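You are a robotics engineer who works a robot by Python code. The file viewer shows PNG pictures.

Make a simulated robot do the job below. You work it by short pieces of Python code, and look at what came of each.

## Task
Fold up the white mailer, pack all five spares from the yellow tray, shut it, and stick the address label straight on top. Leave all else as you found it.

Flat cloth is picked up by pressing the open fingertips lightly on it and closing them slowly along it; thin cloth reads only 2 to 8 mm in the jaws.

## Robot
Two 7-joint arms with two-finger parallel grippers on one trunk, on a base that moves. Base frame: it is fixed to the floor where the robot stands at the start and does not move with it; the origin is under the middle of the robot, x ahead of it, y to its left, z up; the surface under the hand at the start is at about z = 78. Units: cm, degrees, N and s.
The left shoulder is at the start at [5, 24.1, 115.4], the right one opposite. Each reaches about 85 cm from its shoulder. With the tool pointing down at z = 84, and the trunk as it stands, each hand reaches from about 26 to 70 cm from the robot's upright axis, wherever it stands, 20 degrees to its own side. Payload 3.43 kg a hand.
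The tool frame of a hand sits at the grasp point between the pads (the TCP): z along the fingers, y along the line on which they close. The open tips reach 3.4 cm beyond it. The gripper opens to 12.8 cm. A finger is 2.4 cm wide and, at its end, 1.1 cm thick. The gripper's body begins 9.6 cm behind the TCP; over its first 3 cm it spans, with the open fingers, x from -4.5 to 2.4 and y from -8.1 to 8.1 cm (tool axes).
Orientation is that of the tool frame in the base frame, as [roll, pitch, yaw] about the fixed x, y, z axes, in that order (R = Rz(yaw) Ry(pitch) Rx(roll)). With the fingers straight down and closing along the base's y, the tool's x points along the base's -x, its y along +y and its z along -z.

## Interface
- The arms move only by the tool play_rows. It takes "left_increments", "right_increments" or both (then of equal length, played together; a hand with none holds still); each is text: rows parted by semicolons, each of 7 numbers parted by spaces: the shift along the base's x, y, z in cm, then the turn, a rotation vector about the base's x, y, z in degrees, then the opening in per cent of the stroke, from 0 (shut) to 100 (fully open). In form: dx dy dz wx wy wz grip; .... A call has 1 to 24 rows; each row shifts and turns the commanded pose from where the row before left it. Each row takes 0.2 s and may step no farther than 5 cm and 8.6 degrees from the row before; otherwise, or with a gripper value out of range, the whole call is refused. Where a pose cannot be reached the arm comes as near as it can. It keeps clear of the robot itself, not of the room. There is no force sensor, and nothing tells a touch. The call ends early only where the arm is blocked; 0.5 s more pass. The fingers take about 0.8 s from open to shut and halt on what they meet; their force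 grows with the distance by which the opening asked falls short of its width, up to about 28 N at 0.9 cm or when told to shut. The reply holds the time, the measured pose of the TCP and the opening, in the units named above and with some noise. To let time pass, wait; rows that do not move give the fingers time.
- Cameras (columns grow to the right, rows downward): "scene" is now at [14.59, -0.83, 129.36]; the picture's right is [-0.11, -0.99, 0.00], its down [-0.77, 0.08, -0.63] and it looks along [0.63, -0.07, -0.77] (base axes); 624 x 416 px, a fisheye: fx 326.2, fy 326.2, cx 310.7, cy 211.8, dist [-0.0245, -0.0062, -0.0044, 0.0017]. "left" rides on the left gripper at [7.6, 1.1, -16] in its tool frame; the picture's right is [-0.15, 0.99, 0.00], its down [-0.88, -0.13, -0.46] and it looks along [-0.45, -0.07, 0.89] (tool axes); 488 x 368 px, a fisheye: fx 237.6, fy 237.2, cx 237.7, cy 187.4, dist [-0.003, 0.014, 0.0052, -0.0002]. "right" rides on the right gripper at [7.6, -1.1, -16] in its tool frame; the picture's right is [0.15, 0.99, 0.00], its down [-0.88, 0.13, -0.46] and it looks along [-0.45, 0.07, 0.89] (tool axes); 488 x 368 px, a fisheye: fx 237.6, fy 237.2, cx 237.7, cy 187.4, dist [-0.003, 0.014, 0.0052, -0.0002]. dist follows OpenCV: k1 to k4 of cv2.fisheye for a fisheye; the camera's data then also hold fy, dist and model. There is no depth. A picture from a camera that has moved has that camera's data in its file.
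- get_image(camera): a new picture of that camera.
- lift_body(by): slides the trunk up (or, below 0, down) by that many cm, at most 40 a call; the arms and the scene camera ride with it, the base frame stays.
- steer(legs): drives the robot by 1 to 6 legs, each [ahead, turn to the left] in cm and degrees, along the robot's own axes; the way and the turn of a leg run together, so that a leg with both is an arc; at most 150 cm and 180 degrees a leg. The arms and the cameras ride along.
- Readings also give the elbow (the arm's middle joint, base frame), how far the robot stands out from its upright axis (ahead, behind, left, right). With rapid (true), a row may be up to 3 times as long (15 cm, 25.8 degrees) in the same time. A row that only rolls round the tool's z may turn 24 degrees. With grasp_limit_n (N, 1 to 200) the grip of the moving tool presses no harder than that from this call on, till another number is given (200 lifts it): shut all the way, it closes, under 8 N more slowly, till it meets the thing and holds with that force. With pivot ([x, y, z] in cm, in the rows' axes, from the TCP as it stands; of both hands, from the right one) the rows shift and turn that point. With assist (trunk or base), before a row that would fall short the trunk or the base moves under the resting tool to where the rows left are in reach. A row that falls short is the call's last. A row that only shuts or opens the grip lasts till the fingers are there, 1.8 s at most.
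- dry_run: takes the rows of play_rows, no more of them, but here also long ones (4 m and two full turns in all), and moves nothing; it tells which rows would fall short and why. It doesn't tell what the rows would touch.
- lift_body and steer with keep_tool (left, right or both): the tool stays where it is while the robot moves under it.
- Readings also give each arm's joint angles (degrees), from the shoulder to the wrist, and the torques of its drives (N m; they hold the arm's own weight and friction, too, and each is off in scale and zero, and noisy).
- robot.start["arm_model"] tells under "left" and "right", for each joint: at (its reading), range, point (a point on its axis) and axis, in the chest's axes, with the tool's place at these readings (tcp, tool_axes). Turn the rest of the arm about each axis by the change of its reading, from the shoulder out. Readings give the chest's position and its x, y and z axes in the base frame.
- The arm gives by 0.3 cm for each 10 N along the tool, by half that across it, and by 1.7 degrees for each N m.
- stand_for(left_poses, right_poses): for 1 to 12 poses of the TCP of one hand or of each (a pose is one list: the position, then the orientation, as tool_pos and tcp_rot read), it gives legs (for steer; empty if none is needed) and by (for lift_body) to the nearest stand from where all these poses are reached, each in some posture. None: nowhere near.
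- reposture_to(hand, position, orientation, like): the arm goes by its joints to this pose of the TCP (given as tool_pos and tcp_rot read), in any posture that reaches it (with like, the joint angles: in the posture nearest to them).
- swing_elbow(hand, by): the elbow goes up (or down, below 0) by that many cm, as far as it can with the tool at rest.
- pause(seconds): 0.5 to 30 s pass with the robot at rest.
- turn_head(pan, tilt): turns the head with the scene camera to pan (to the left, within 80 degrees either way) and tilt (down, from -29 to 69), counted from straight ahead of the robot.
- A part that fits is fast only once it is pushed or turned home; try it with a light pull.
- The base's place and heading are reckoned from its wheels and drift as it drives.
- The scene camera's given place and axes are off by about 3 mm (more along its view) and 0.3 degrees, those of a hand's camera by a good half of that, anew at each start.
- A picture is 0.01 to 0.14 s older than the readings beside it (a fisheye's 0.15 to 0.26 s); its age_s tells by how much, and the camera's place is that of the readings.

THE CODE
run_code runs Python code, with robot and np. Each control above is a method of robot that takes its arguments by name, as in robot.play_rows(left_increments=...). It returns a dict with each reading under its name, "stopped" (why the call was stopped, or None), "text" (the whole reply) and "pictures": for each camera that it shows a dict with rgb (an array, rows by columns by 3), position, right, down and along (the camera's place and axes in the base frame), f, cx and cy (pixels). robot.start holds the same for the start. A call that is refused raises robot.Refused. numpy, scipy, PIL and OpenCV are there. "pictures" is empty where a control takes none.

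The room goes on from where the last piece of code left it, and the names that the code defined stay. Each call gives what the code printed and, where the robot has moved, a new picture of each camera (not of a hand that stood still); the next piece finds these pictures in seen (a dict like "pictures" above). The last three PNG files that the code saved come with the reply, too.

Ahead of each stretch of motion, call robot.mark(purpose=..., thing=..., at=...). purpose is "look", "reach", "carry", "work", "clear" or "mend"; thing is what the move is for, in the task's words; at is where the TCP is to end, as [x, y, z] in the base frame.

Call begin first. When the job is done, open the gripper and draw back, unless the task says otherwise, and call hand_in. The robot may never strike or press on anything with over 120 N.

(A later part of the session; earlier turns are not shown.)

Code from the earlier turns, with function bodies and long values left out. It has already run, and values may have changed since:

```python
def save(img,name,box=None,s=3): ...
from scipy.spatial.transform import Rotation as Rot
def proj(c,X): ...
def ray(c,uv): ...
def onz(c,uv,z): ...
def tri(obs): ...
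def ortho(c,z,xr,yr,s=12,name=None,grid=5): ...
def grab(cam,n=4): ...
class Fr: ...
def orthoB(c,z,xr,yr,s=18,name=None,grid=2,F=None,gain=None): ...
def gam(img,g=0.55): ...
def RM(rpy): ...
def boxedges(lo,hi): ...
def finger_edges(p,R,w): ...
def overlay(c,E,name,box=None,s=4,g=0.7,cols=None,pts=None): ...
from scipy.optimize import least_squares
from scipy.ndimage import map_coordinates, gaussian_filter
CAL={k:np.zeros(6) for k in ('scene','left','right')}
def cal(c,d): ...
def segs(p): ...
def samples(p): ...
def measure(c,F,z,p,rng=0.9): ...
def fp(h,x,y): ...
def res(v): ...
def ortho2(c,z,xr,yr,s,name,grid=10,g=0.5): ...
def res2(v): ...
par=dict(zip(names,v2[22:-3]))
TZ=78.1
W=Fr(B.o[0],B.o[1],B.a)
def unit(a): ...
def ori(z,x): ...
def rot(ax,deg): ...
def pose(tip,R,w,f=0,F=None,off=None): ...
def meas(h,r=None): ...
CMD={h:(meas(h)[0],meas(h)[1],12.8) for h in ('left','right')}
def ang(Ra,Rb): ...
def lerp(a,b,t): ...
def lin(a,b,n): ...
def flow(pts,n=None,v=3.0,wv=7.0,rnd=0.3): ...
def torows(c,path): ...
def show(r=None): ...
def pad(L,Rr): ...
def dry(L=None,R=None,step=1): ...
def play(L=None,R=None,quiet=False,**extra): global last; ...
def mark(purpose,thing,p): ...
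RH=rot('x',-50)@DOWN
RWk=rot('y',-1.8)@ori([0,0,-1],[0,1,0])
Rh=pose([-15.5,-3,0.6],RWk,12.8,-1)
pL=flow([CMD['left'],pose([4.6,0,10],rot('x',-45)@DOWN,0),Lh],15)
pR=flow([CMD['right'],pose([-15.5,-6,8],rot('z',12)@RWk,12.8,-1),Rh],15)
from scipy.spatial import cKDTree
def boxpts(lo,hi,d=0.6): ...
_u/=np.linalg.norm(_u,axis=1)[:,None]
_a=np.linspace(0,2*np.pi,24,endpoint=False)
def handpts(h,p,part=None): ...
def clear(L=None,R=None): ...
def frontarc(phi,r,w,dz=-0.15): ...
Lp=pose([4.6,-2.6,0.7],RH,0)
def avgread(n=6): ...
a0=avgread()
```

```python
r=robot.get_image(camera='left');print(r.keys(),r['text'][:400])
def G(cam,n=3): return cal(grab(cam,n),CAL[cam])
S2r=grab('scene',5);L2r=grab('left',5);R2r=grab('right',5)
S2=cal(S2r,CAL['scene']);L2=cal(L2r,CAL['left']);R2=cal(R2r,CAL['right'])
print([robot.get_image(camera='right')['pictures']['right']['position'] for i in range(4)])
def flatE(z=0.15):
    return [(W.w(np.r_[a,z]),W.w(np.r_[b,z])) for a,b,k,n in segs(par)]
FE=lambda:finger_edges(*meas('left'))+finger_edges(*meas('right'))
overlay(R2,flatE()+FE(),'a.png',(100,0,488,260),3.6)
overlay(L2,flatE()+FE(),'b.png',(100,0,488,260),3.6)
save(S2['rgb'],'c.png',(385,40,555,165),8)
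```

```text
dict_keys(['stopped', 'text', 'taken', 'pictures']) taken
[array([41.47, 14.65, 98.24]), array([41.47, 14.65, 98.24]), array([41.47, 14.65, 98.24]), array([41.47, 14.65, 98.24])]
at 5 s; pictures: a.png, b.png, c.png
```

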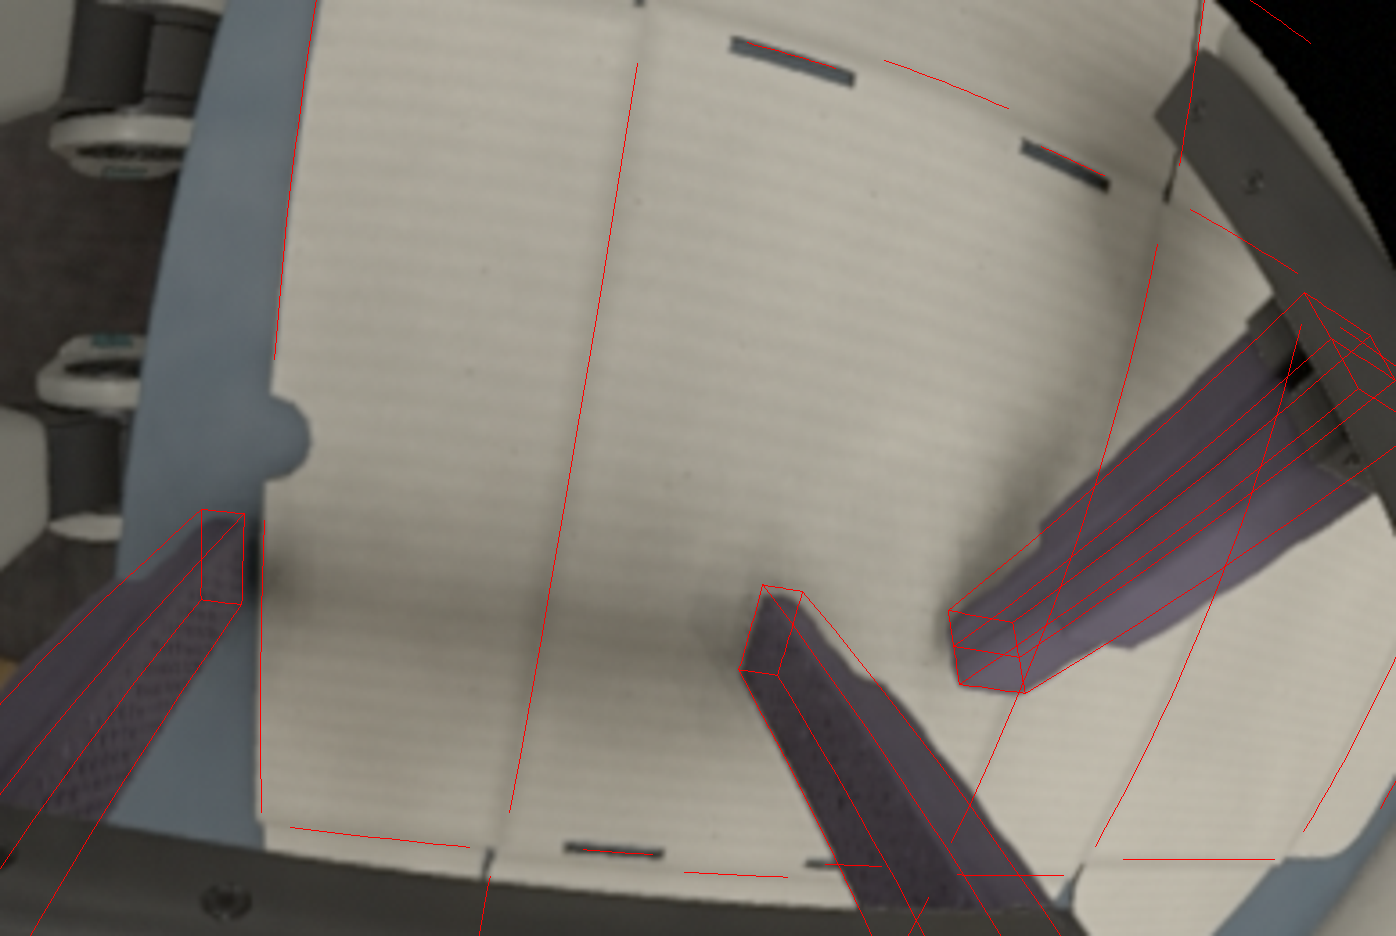

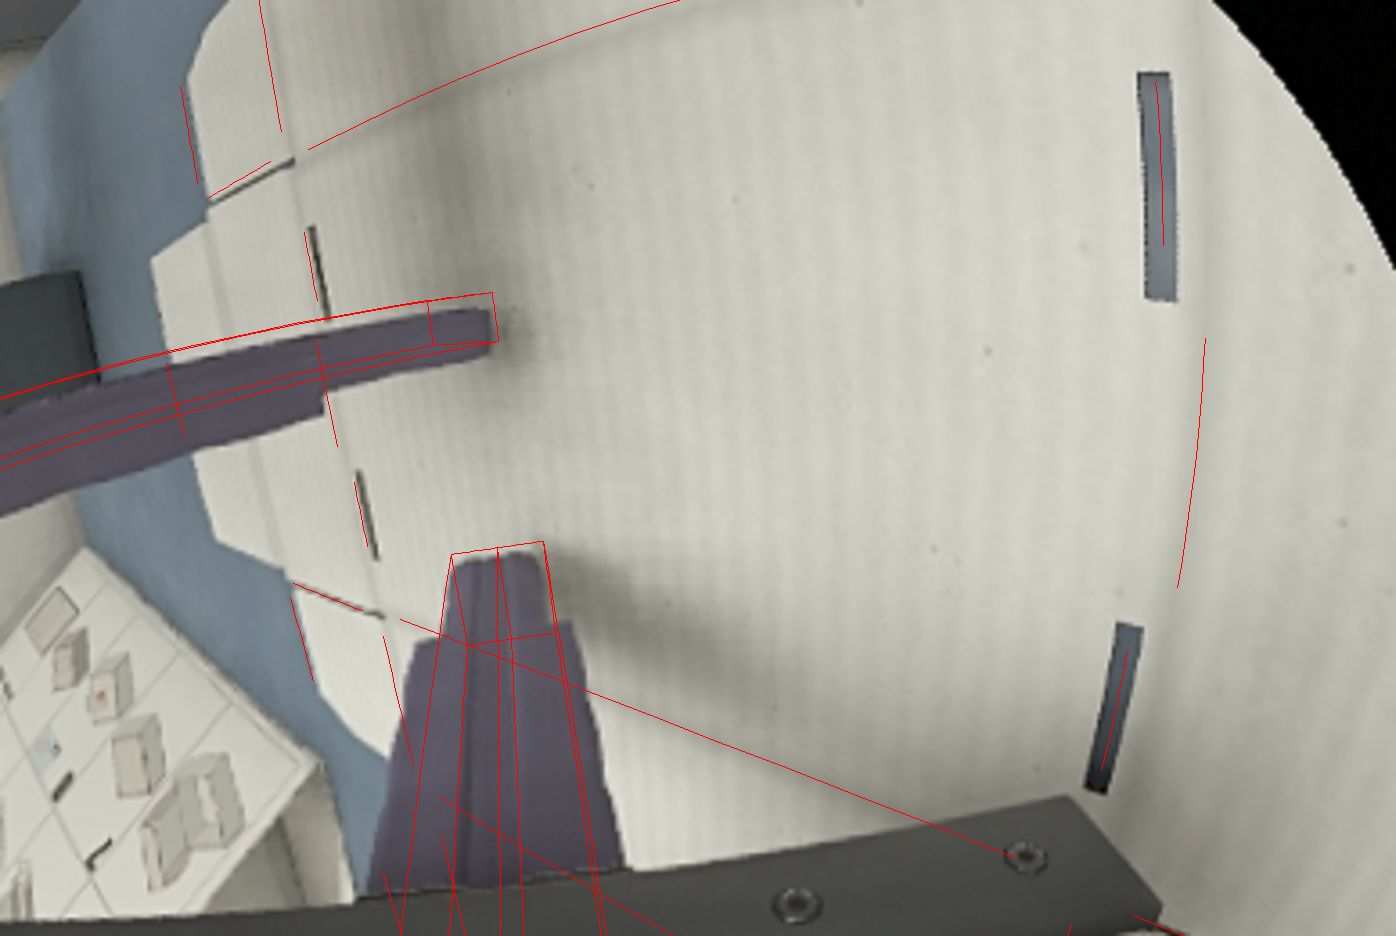

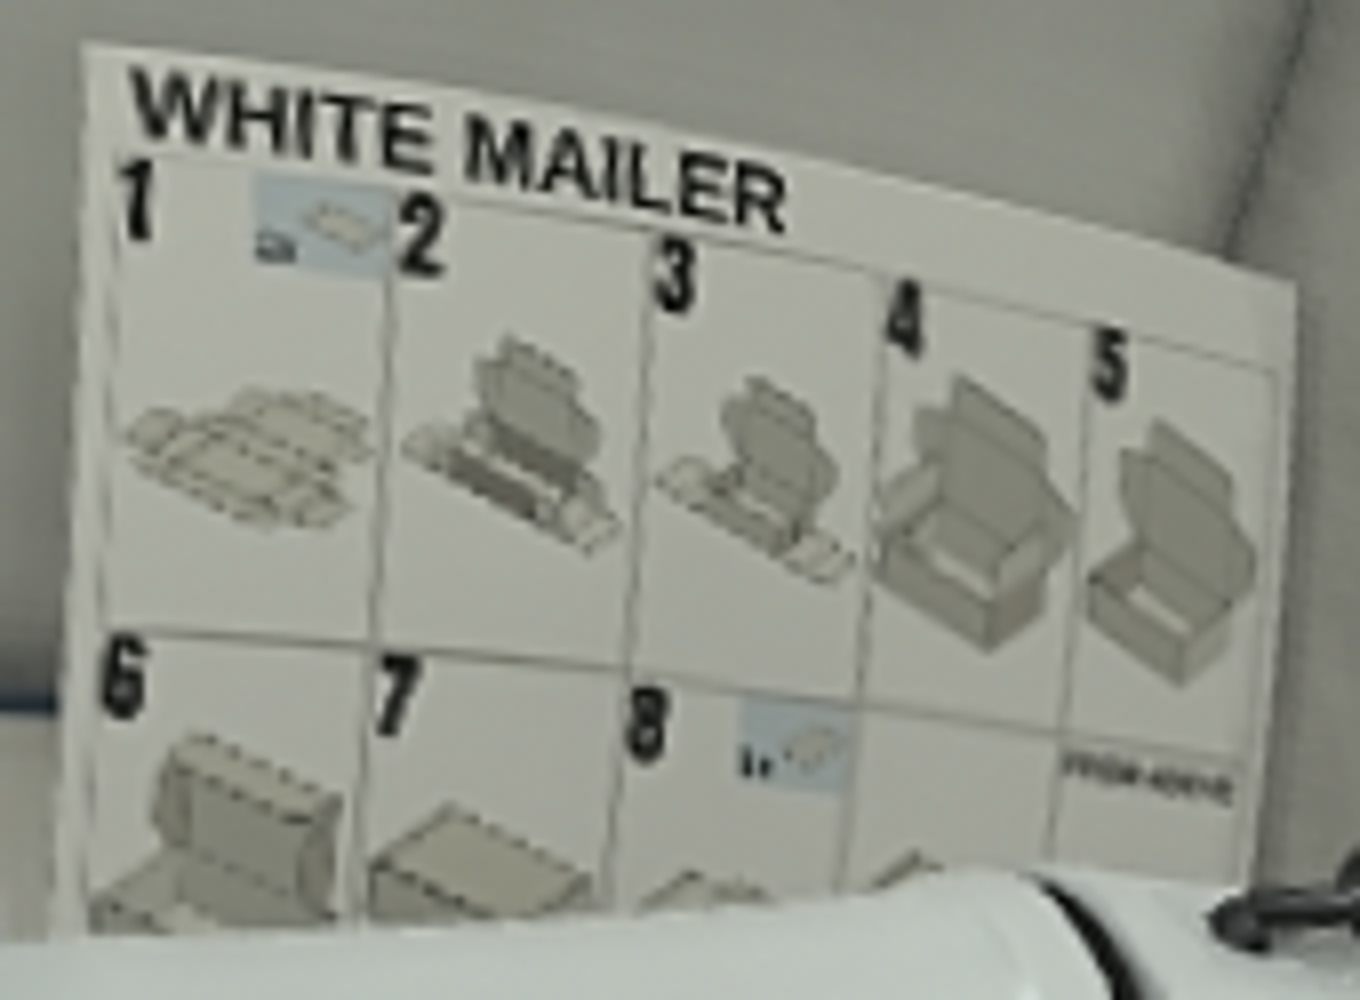

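```python
def rebase(*hs):
    for h in hs:
        m=meas(h);CMD[h]=(m[0],m[1],CMD[h][2])
def shift(p,d,w=None): return (p[0]+W.R@np.asarray(d,float),p[1],p[2] if w is None else w)
def tipof(h,f=0,p=None):
    m=p or meas(h);return W.l(m[0]+m[1]@[0,f*m[2]/2,3.4])
rebase('left','right')
a=shift(CMD['left'],[0,0,-0.95]);b=shift(CMD['right'],[-0.1,0,-0.8])
play(lin(CMD['left'],a,3),lin(CMD['right'],b,3))
print(tipof('right',-1),tipof('right',1))
```

```text
left tip [ 4.65 -2.57  0.93] err [ 0.   -0.09  0.38] [-0.3 -0.  -0. ] w 0.00/0.00 q [  64   27  -84   78  -69   44 -150] tq [12.57  0.37  5.19  1.26  0.04 -0.02 -0.13] elb [-14.91  40.14  24.6 ]
right tip [-8.99 -2.94  0.13] err [-0.03  0.    0.07] [-0.  -0.2  0. ] w 12.81/12.80 q [  76   26  -94  113 -108   86   -2] tq [10.2  -1.63  3.61  1.01  0.28 -0.19  0.17] elb [-12.56 -32.94  30.09]
t 6.2 stopped None chest z 115.22
[-15.39  -2.92  -0.08] [-2.59 -2.96  0.34]
at 6 s; pictures: scene, right, left
```

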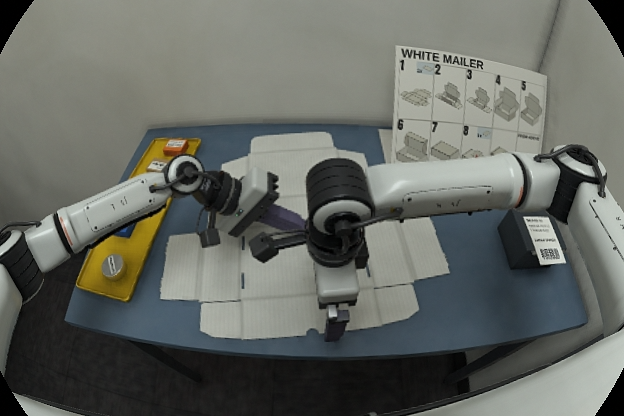

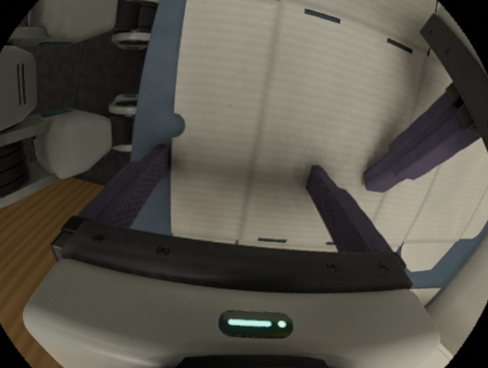

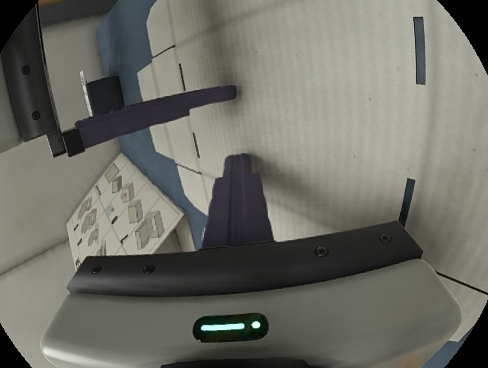

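```python
def frontarc(phi,r,w,dz=-0.1): return pose([-7.61-r*np.cos(np.radians(phi)),-2.94,r*np.sin(np.radians(phi))+dz],CMDR,w,-1)
CMDR=W.R.T@CMD['right'][1]
p0=frontarc(0,6.93,12.8,-0.13)
path=lin(CMD['right'],p0,3)+[frontarc(a,6.93,12.8) for a in (2.5,6,11,17,24)]
mark('work','white mailer: front wall',path[-1])
play(None,path);print(tipof('right',-1))
```

```text
left tip [ 4.9  -2.53  1.05] err [ 0.22 -0.05  0.49] [-0.5 -0.5  0.3] w 0.00/0.00 q [  64   28  -84   78  -69   44 -150] tq [ 9.53 -0.42  2.75  2.3   0.1   1.19 -0.03] elb [-15.03  40.21  24.85]
right tip [-8.16 -3.04  2.69] err [-0.59 -0.08 -0.22] [0.  0.5 0.2] w 12.80/12.80 q [  78   26  -91  112 -104   88   -4] tq [14.63 -0.26  5.6  -1.74 -1.22 -0.2   0.18] elb [-12.56 -32.65  31.45]
t 8.1 stopped None chest z 115.31
[-14.56  -3.04   2.56]
at 8 s; pictures: scene, right
```

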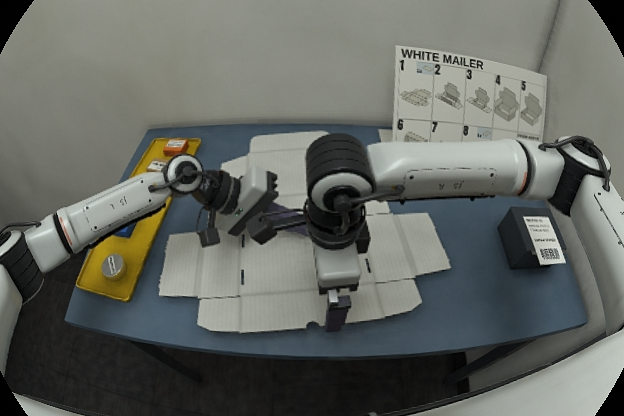

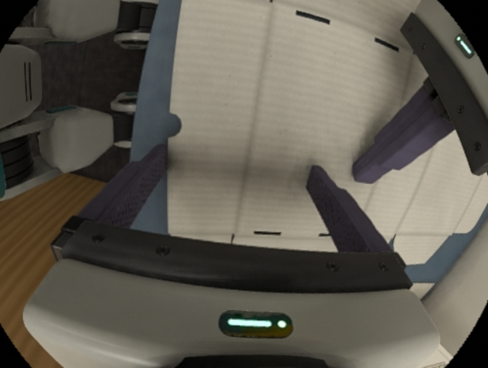

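```python
# jointed model of the blank: each panel = (parent, hinge point, hinge axis, outline in flat coordinates)
def mk():
    Pn={'base':(None,None,None,[(-7.61,-11.75),(7.61,-11.75),(7.61,11.75),(-7.61,11.75)]),
     'front':('base',(-7.61,0),(0,1,0),[(-7.61,-11.42),(-14.87,-11.42),(-14.87,-1),(-13.9,0),(-14.87,1),(-14.87,11.42),(-7.61,11.42)]),
     'back':('base',(7.61,0),(0,-1,0),[(7.61,-11.42),(14.84,-11.42),(14.84,11.42),(7.61,11.42)]),
     'lid':('back',(14.84,0),(0,-1,0),[(14.84,-10.61),(29.69,-10.61),(29.69,10.61),(14.84,10.61)]),
     'tuck':('lid',(29.69,0),(0,-1,0),[(29.69,-10.4),(34.8,-10.3),(36,-9.7),(36.47,-8.5),(36.47,8.5),(36,9.7),(34.8,10.3),(29.69,10.4)])}
    for s,k in ((1,'L'),(-1,'R')):
        Pn['fe'+k]=('front',(0,s*11.42),(s,0,0),[(-7.95,s*11.42),(-7.95,s*18.66),(-13.2,s*18.66),(-14.4,s*16.2),(-14.7,s*11.42)])
        Pn['be'+k]=('back',(0,s*11.42),(s,0,0),[(7.95,s*11.42),(7.95,s*18.66),(13.2,s*18.66),(14.4,s*16.2),(14.7,s*11.42)])
        Pn['out'+k]=('base',(0,s*11.75),(s,0,0),[(-7.75,s*11.75),(-7.75,s*19.0),(7.75,s*19.0),(7.75,s*11.75)])
        Pn['sp'+k]=('out'+k,(0,s*19.0),(s,0,0),[(-7.45,s*19.0),(-7.45,s*19.7),(7.45,s*19.7),(7.45,s*19.0)])
        Pn['in'+k]=('sp'+k,(0,s*19.7),(s,0,0),[(-7.4,s*19.7),(-7.1,s*26.79),(7.1,s*26.79),(7.4,s*19.7)])
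        Pn['wing'+k]=('lid',(0,s*10.61),(s,0,0),[(15.2,s*10.61),(15.9,s*12.4),(17.3,s*14.3),(19.4,s*16.1),(21.5,s*17.02),(26.9,s*17.02),(29.3,s*10.61)])
    return Pn
PN=mk()
def xf(A):
    T={}
    def get(k):
        if k in T: return T[k]
        par_,pt,ax,_=PN[k]
        if par_ is None: T[k]=(Rot.from_euler('xyz',[A.get('rx',0),A.get('ry',0),A.get('yaw',0)],degrees=True).as_matrix(),np.array([A.get('dx',0),A.get('dy',0),A.get('dz',0)+0.05]));return T[k]
        Rp,tp=get(par_);Rh=rot(ax,A.get(k,0));q=np.r_[pt,0]
        T[k]=(Rp@Rh,tp+Rp@(q-Rh@q));return T[k]
    for k in PN: get(k)
    return T
def mp(A,k,xy):
    R_,t_=xf(A)[k];return R_@np.r_[xy,0]+t_
def boxE(A,only=None):
    T=xf(A);E=[]
    for k,(_,_,_,o) in PN.items():
        if only and k not in only: continue
        X=W.w(np.c_[np.array(o),np.zeros(len(o))]@T[k][0].T+T[k][1]);E+=list(zip(X,np.roll(X,-1,0)))
    for s in (1,-1):
        for a,b in ((2.55,5.65),(-2.55,-5.65)): E.append((W.w(T['base'][0]@[a,s*11.13,0]+T['base'][1]),W.w(T['base'][0]@[b,s*11.13,0]+T['base'][1])))
    return E
def view(A,c,name,box=None,s=3,fing=False,g=0.8,only=None):
    E=boxE(A,only);cols=[(255,0,0)]*len(E)
    if fing: F_=FE();E=E+F_;cols+=[(0,200,0)]*len(F_)
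    overlay(c,E,name,box,s,g,cols)
S=G('scene');Lc=G('left');Rc=G('right')
A=dict(front=22)
view(A,S,'a.png',(140,110,480,350),4)
view(A,Lc,'b.png',None,2.8,True)
view(A,Rc,'c.png',None,2.8,True)
```

```text
at 8 s; pictures: a.png, b.png, c.png
```

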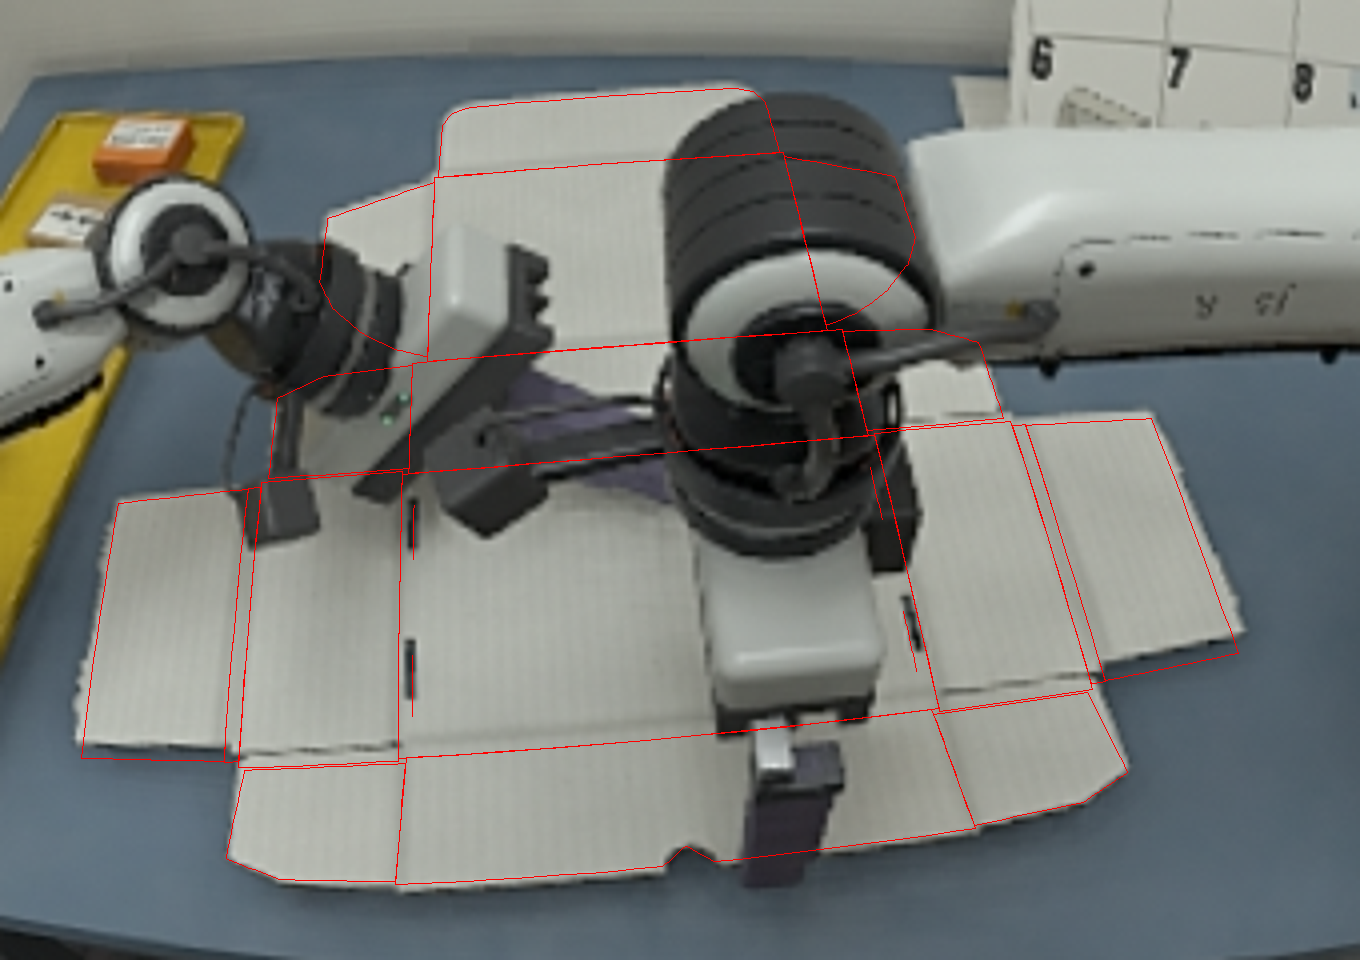

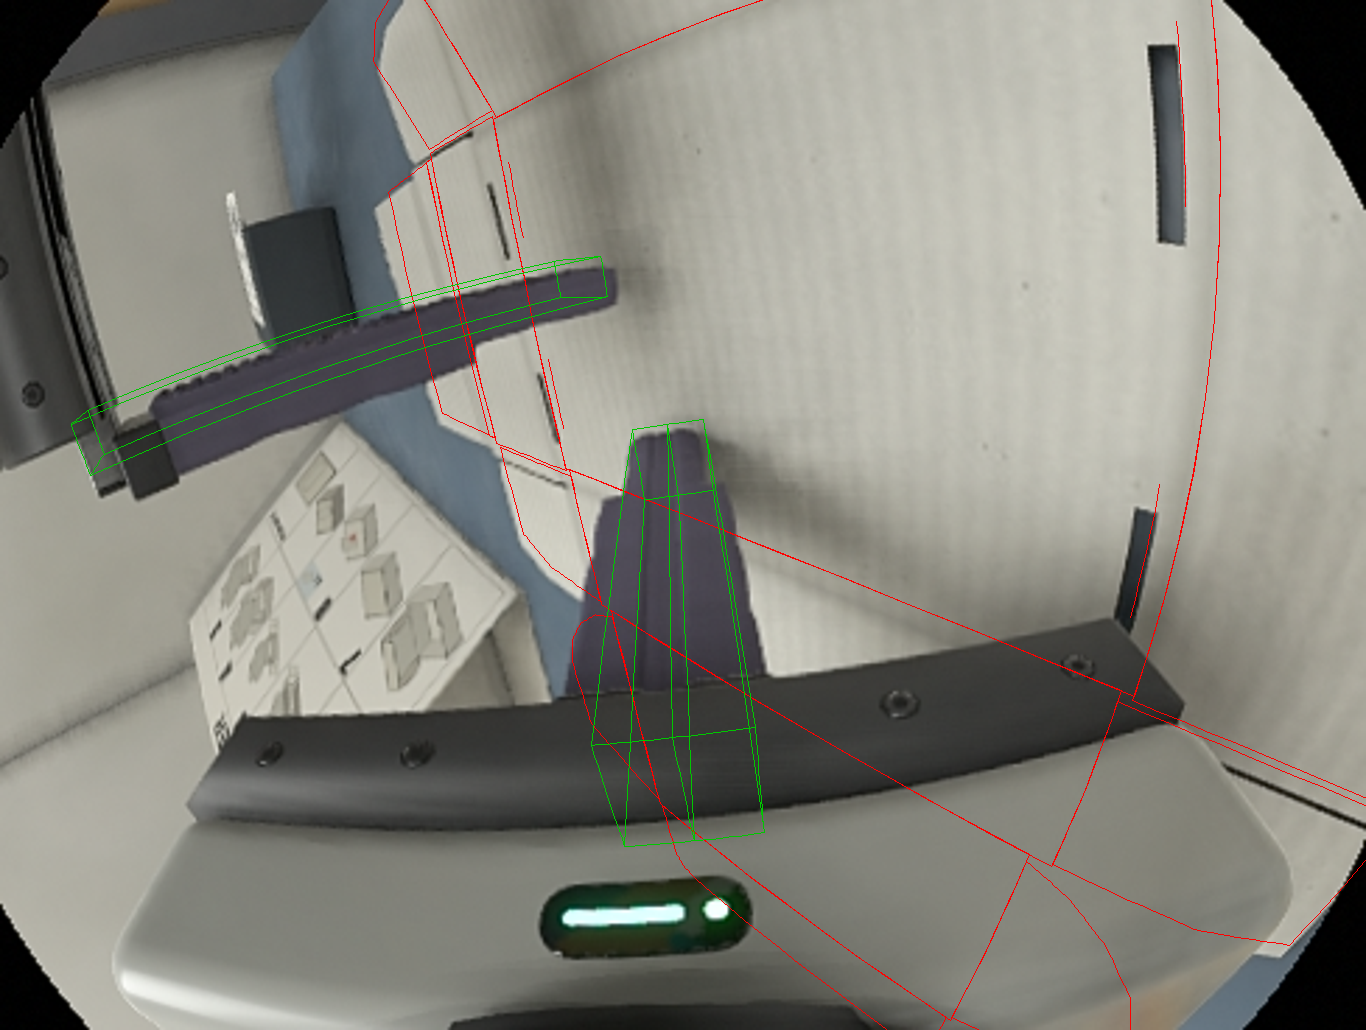

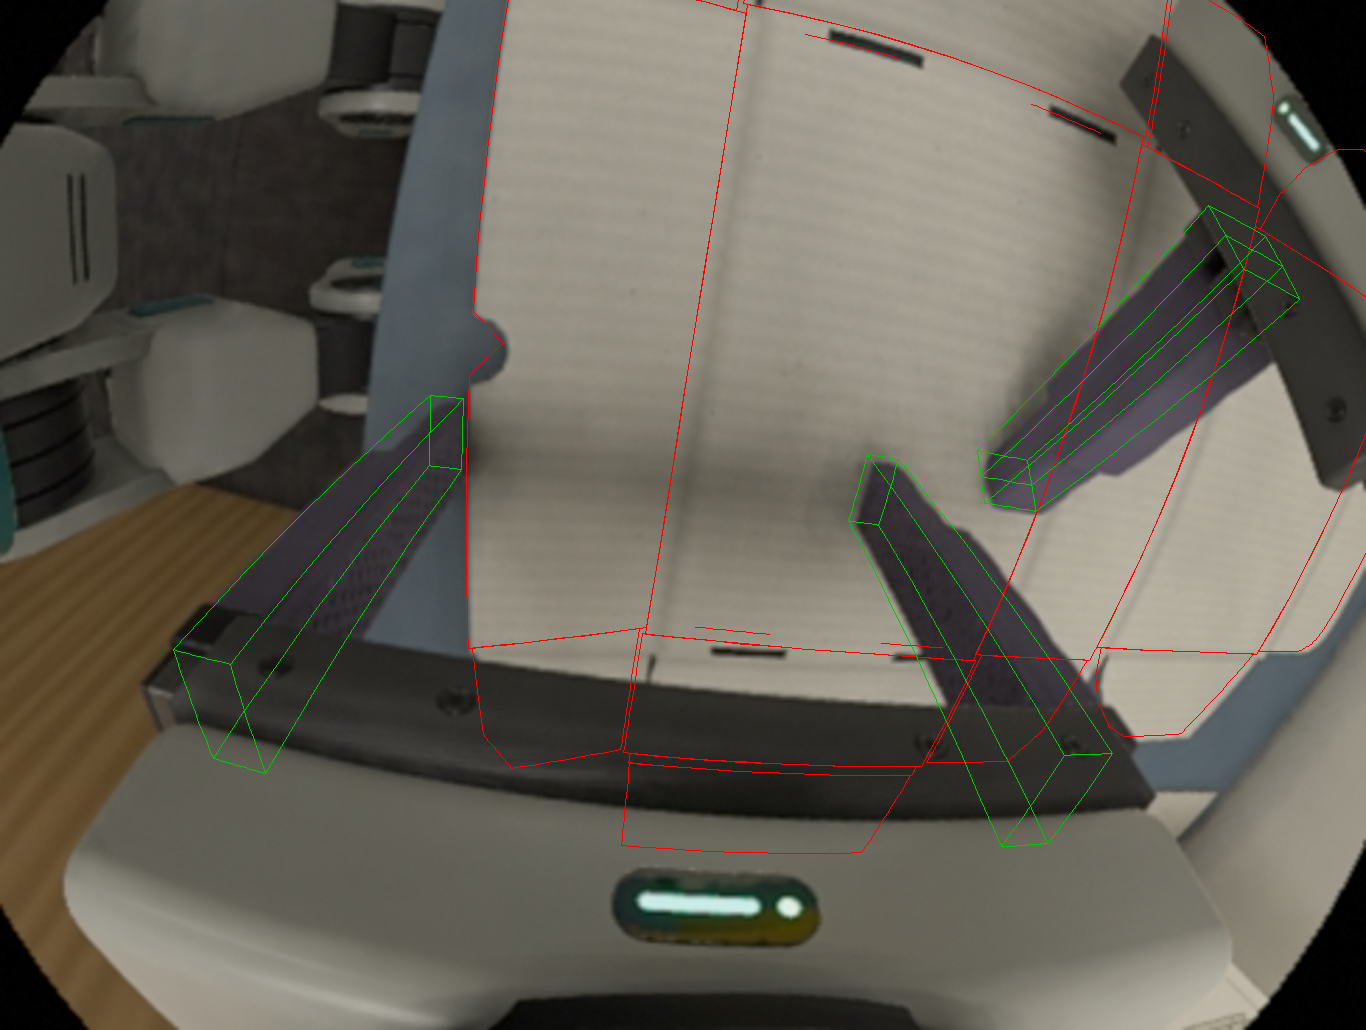

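```python
def px(u,v,s,o=(0,0)): return np.array([u,v])/s+np.array(o[:2])-0.5
def fitA(A,keys,picks,prior=None):
    def f(v):
        a=dict(A);a.update(zip(keys,v));T=xf(a);r=[]
        for c,k,xy,uv in picks: r+=list(proj(c,W.w(T[k][0]@np.r_[xy,0]+T[k][1]))-uv)
        r+=[(x-A.get(k,0))*0.01 for k,x in zip(keys,v)]
        return np.array(r)
    s=least_squares(f,[A.get(k,0) for k in keys],loss='soft_l1');a=dict(A);a.update(zip(keys,[round(float(x),2) for x in s.x]))
    print(a,'res',np.round(np.hypot(*s.fun[:2*len(picks)].reshape(-1,2).T),1));return a
o=(140,110)
pk=[(Rc,'base',(-5.65,11.13),px(830,35,2.8)),(Rc,'base',(-2.55,11.13),px(922,62,2.8)),(Rc,'base',(2.55,11.13),px(1050,111,2.8)),(Rc,'base',(5.65,11.13),px(1115,139,2.8)),
(Rc,'base',(-5.65,-11.13),px(712,651,2.8)),(Rc,'base',(-2.55,-11.13),px(785,654,2.8)),(Rc,'front',(-13.85,0),px(508,350,2.8)),
(Lc,'base',(-5.65,11.13),px(1162,45,2.8)),(Lc,'base',(-2.55,11.13),px(1171,243,2.8)),(Lc,'base',(2.55,11.13),px(1145,511,2.8)),
(Lc,'base',(-5.65,-11.13),px(490,184,2.8)),(Lc,'base',(-2.55,-11.13),px(509,258,2.8)),(Lc,'base',(2.55,-11.13),px(540,374,2.8)),(Lc,'base',(5.65,-11.13),px(556,441,2.8)),
(S,'feL',(-13.2,18.66),px(227,860,4,o)),(S,'feR',(-13.2,-18.66),px(1128,768,4,o)),(S,'inL',(-7.1,26.79),px(78,741,4,o)),(S,'inR',(-7.1,-26.79),px(1243,631,4,o)),
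(S,'base',(-5.65,11.13),px(409,699,4,o)),(S,'base',(-5.65,-11.13),px(920,650,4,o))]
A=fitA(dict(front=10,ry=4),['dx','dy','dz','rx','ry','yaw','front'],pk)
print(mp(A,'base',(-7.61,0)),mp(A,'base',(7.61,0)),mp(A,'front',(-14.87,-3)),tipof('right',-1))
```

```text
{'front': 5.94, 'ry': 3.53, 'dx': 0.56, 'dy': -0.13, 'dz': 0.6, 'rx': -0.21, 'yaw': 0.11} res [0.5 0.6 0.2 0.8 1.8 1.6 1.9 0.3 1.2 1.6 1.2 0.9 0.6 1.4 1.5 0.5 0.5 0.6 1.  0.4]
[-7.04 -0.14  1.12] [ 8.16 -0.12  0.18] [-14.19  -3.16   2.32] [-14.56  -3.04   2.56]
at 8 s; pictures: none, as the robot has not moved
```

```python
def fw(x,z,y=-2.94,w=12.8,R=None): return pose([x,y,z],CMDR if R is None else R,w,-1)
path=[fw(*q) for q in ((-13.5,2.95),(-12.85,3.7),(-12.0,4.55),(-10.9,5.3),(-9.6,5.6),(-8.3,5.6),(-7.0,5.4),(-5.9,5.05),(-5.1,4.7))]
clear(None,path)
play(None,path);print(tipof('right',-1))
S=G('scene');Lc=G('left');Rc=G('right')
A=dict(front=115,dx=0.3)
view(A,S,'a.png',(140,110,480,350),4)
view(A,Rc,'c.png',None,2.8,True)
```

```text
hand-hand [3.1 2.5 2.  2.  2.1 2.1 2.  2.  2.3] body over table L 3.6 R 14.9
left tip [ 4.68 -2.52  1.09] err [ 0.02 -0.04  0.54] [-0.2 -0.2  0.2] w 0.00/0.00 q [  64   28  -84   78  -69   44 -150] tq [11.39 -1.89  4.16  2.01  0.2   0.56 -0.08] elb [-14.89  40.14  25.01]
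right tip [ 1.28 -3.12  4.74] err [-0.02 -0.16 -0.15] [ 0.1 -0.  -0. ] w 12.80/12.80 q [  81   22  -88   93 -100   88  -19] tq [13.91 -1.04  4.52  0.78  0.06 -0.1   0.19] elb [-11.38 -30.75  32.72]
t 10.3 stopped None chest z 115.3
[-5.12 -3.09  4.55]
at 10 s; pictures: scene, right, a.png, c.png
```

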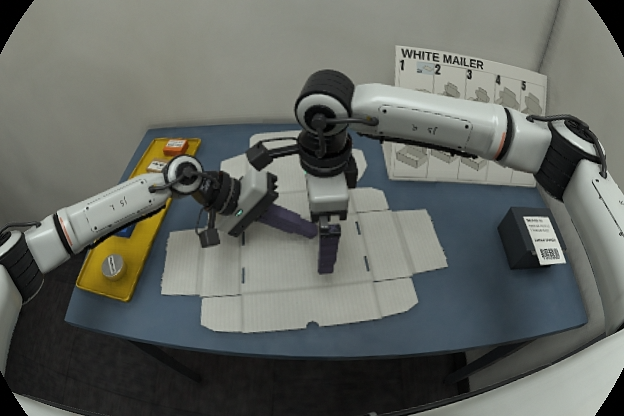

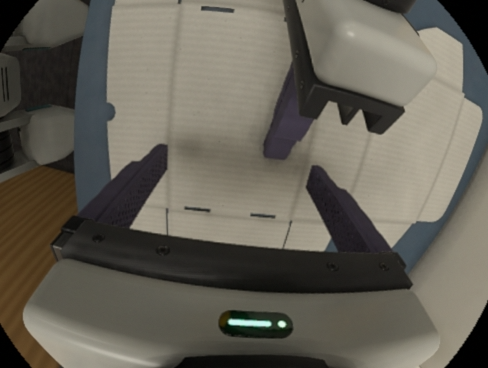

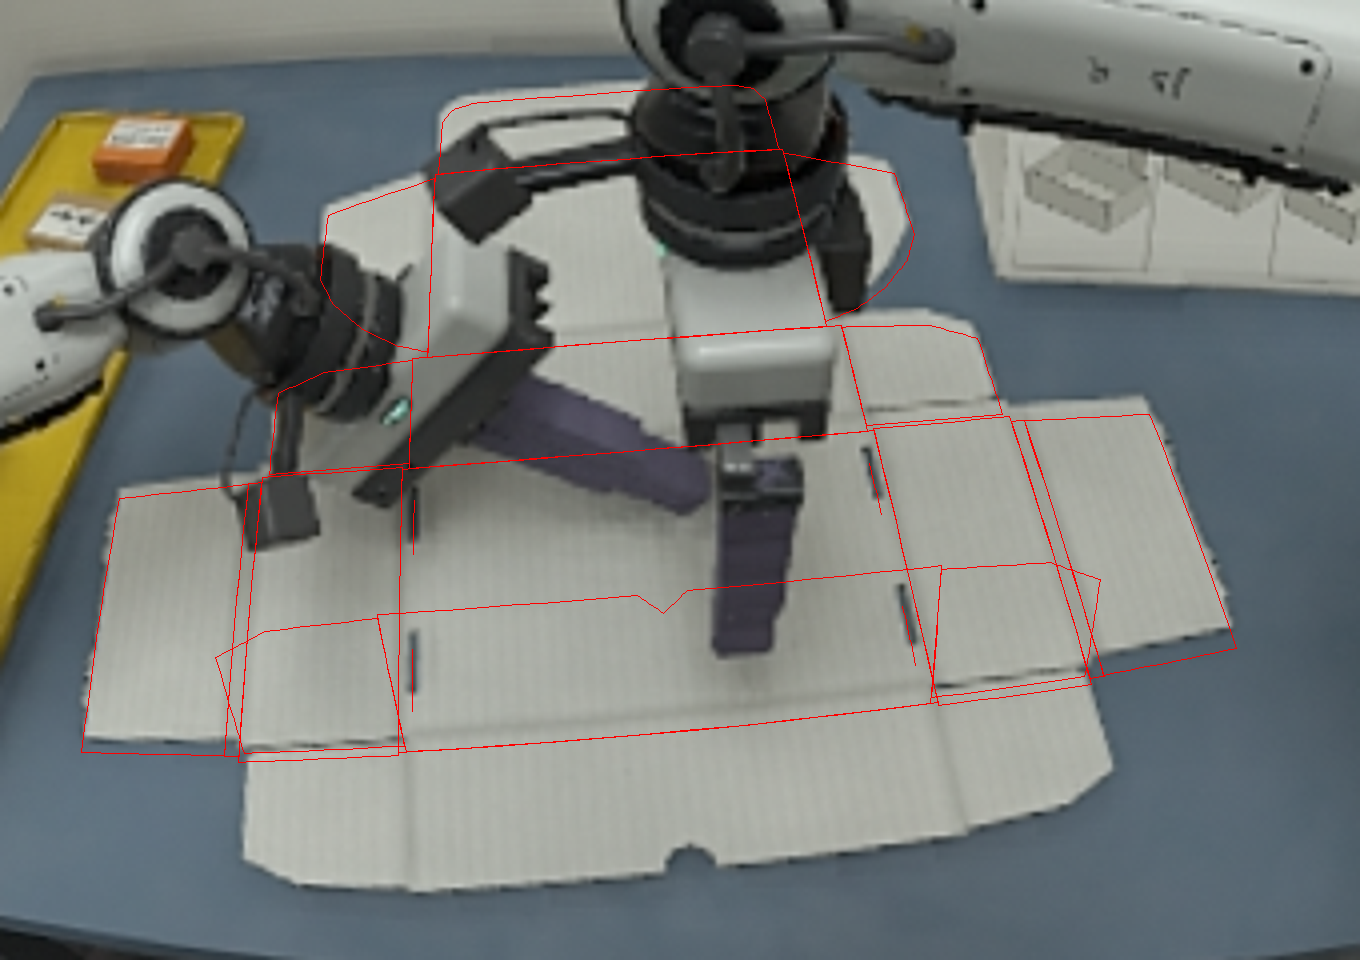

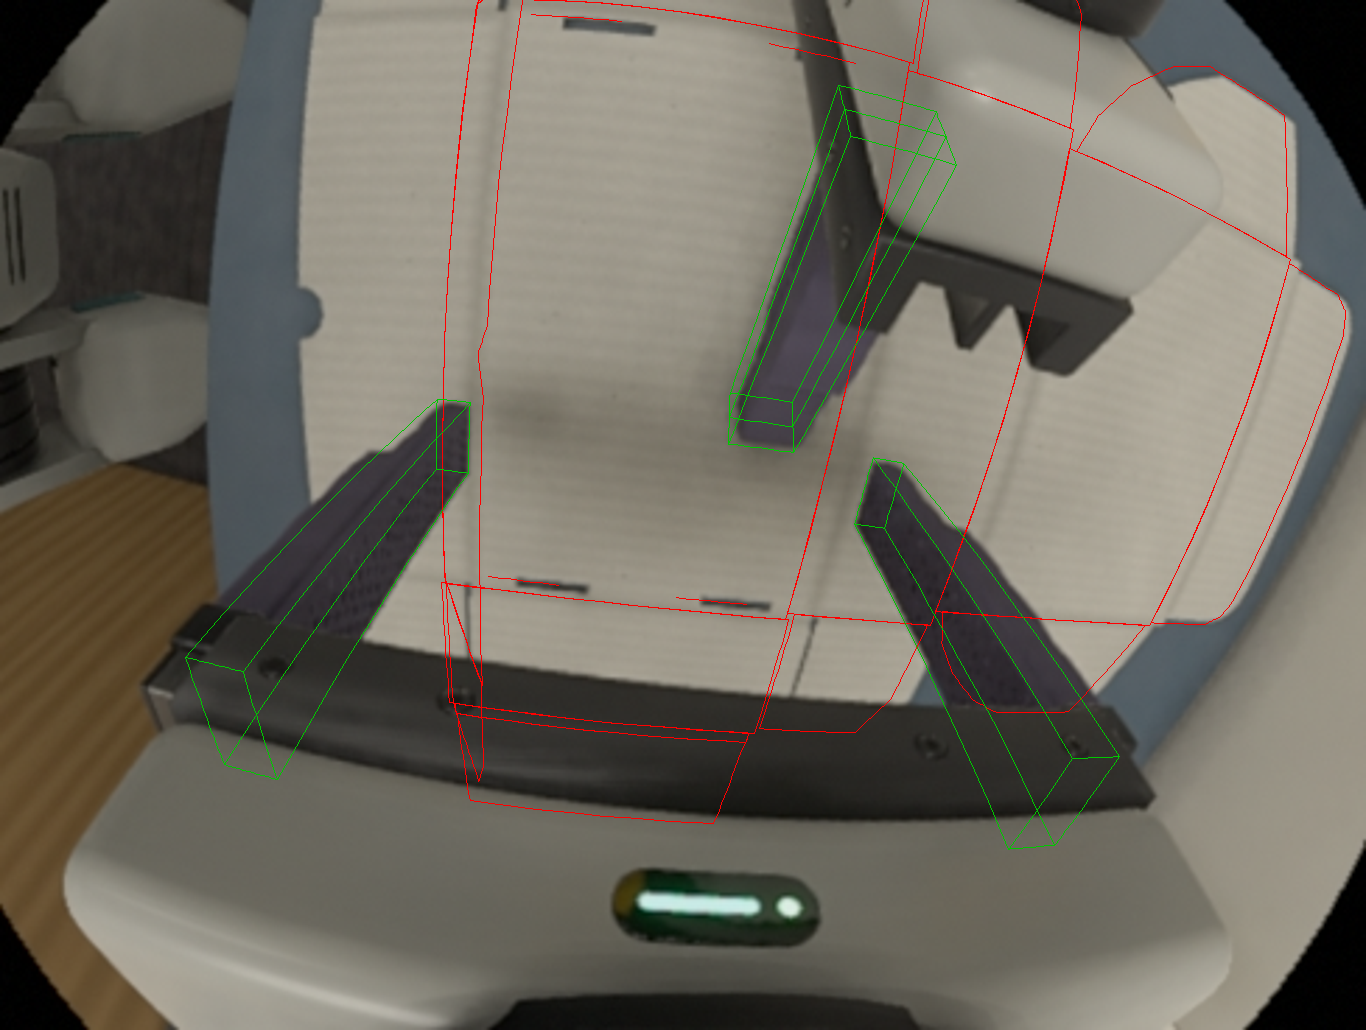

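```python
def edgefit(A,keys,cams,items,rng=4,it=3,minc=18,verbose=True):
    """items: (panel,a,b,kind) kind 'e' bright/dark edge, 'l' dark line; search along the picture normal"""
    A=dict(A)
    for _ in range(it):
        T=xf(A);ob=[]
        for c in cams:
            g=np.asarray(c['rgb']).astype(float)[...,0];H_,W_=g.shape
            for k,a,b,kind in items:
                a=np.array(a,float);b=np.array(b,float);n_=max(2,int(np.linalg.norm(b-a)/1.5))
                for t in (np.arange(n_)+.5)/n_:
                    q=a+(b-a)*t;d=unit(b-a)*0.5
                    uv=proj(c,W.w(np.c_[np.array([q,q-d,q+d]),np.zeros(3)]@T[k][0].T+T[k][1]))
                    if not(6<uv[0,0]<W_-6 and 6<uv[0,1]<H_-6): continue
                    tg=uv[2]-uv[1]
                    if np.linalg.norm(tg)<1.0: continue
                    nn=unit([-tg[1],tg[0]]);ts=np.arange(-rng-2,rng+2.01,0.25)
                    pp=uv[0]+ts[:,None,None]*nn+np.linspace(-.6,.6,5)[None,:,None]*tg
                    pr=map_coordinates(g,[pp[...,1],pp[...,0]],order=1,mode='nearest').mean(1)
                    if kind=='e':
                        dd=np.abs(np.gradient(gaussian_filter(pr,2)));j=np.argmax(dd[8:-8])+8
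                        if abs(pr[j-7]-pr[j+7])<max(minc,30) or max(pr[j-7],pr[j+7])<105: continue
                    else:
                        dd=gaussian_filter(pr,10)-gaussian_filter(pr,2);j=np.argmax(dd[8:-8])+8
                        if min(pr[0],pr[-1])<100 or min(pr[0],pr[-1])-pr[j]<minc: continue
                    if j in (8,len(ts)-9): continue
                    ob.append((c,k,q,uv[0]+ts[j]*nn,nn))
        def f(v):
            a=dict(A);a.update(zip(keys,v));T=xf(a)
            return np.r_[[(proj(c,W.w(T[k][0]@np.r_[q,0]+T[k][1]))-uv)@nn for c,k,q,uv,nn in ob],[(x-A.get(k,0))*0.02 for k,x in zip(keys,v)]]
        s=least_squares(f,[A.get(k,0) for k in keys],loss='cauchy',f_scale=0.7);A.update(zip(keys,[round(float(x),2) for x in s.x]));rng=max(2.5,rng*0.7)
    if verbose: print(A,len(ob),'med res %.2f'%np.median(np.abs(s.fun)))
    return A
def outline(*ks):
    I=[]
    for k in ks:
        if k=='base':
            for s in (1,-1): I+=[('base',(2.7,s*11.13),(5.5,s*11.13),'l'),('base',(-2.7,s*11.13),(-5.5,s*11.13),'l')];continue
            continue
        o=PN[k][3]
        if k=='front': I+=[(k,o[1],o[2],'e'),(k,o[4],o[5],'e')]
        elif k[:2] in('fe','be'): I+=[(k,o[i],o[i+1],'e') for i in (1,2,3)]
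        elif k[:2]=='in': I+=[(k,o[0],o[1],'e'),(k,o[2],o[3],'e'),(k,(-2,o[1][1]),(2,o[1][1]),'e')]
        elif k[:3]=='out': I+=[(k,o[0],o[1],'e'),(k,o[2],o[3],'e')]
        elif k[:3]=='gap': pass
        elif k in('tuck',) or k[:4]=='wing': I+=[(k,o[i],o[i+1],'e') for i in range(len(o)-1)]
    return I
GAPS=[('out'+k,(x,s*12.3),(x,s*18.3),'l') for s,k in ((1,'L'),(-1,'R')) for x in (7.85,-7.85)]
A=edgefit(dict(dx=1.2),['dx','dy','dz','yaw','ry','front'],[S,Lc,Rc],outline('base','front','feL','feR','inL','inR','beR','tuck','wingR')+GAPS)
view(A,S,'a.png',(140,110,480,350),4)
view(A,Lc,'b.png',None,2.8,True)
```

```text
{'dx': 1.3, 'dy': -0.09, 'dz': 0.05, 'yaw': 0.56, 'ry': 0.15, 'front': -1.63} 172 med res 0.25
at 10 s; pictures: a.png, b.png
```

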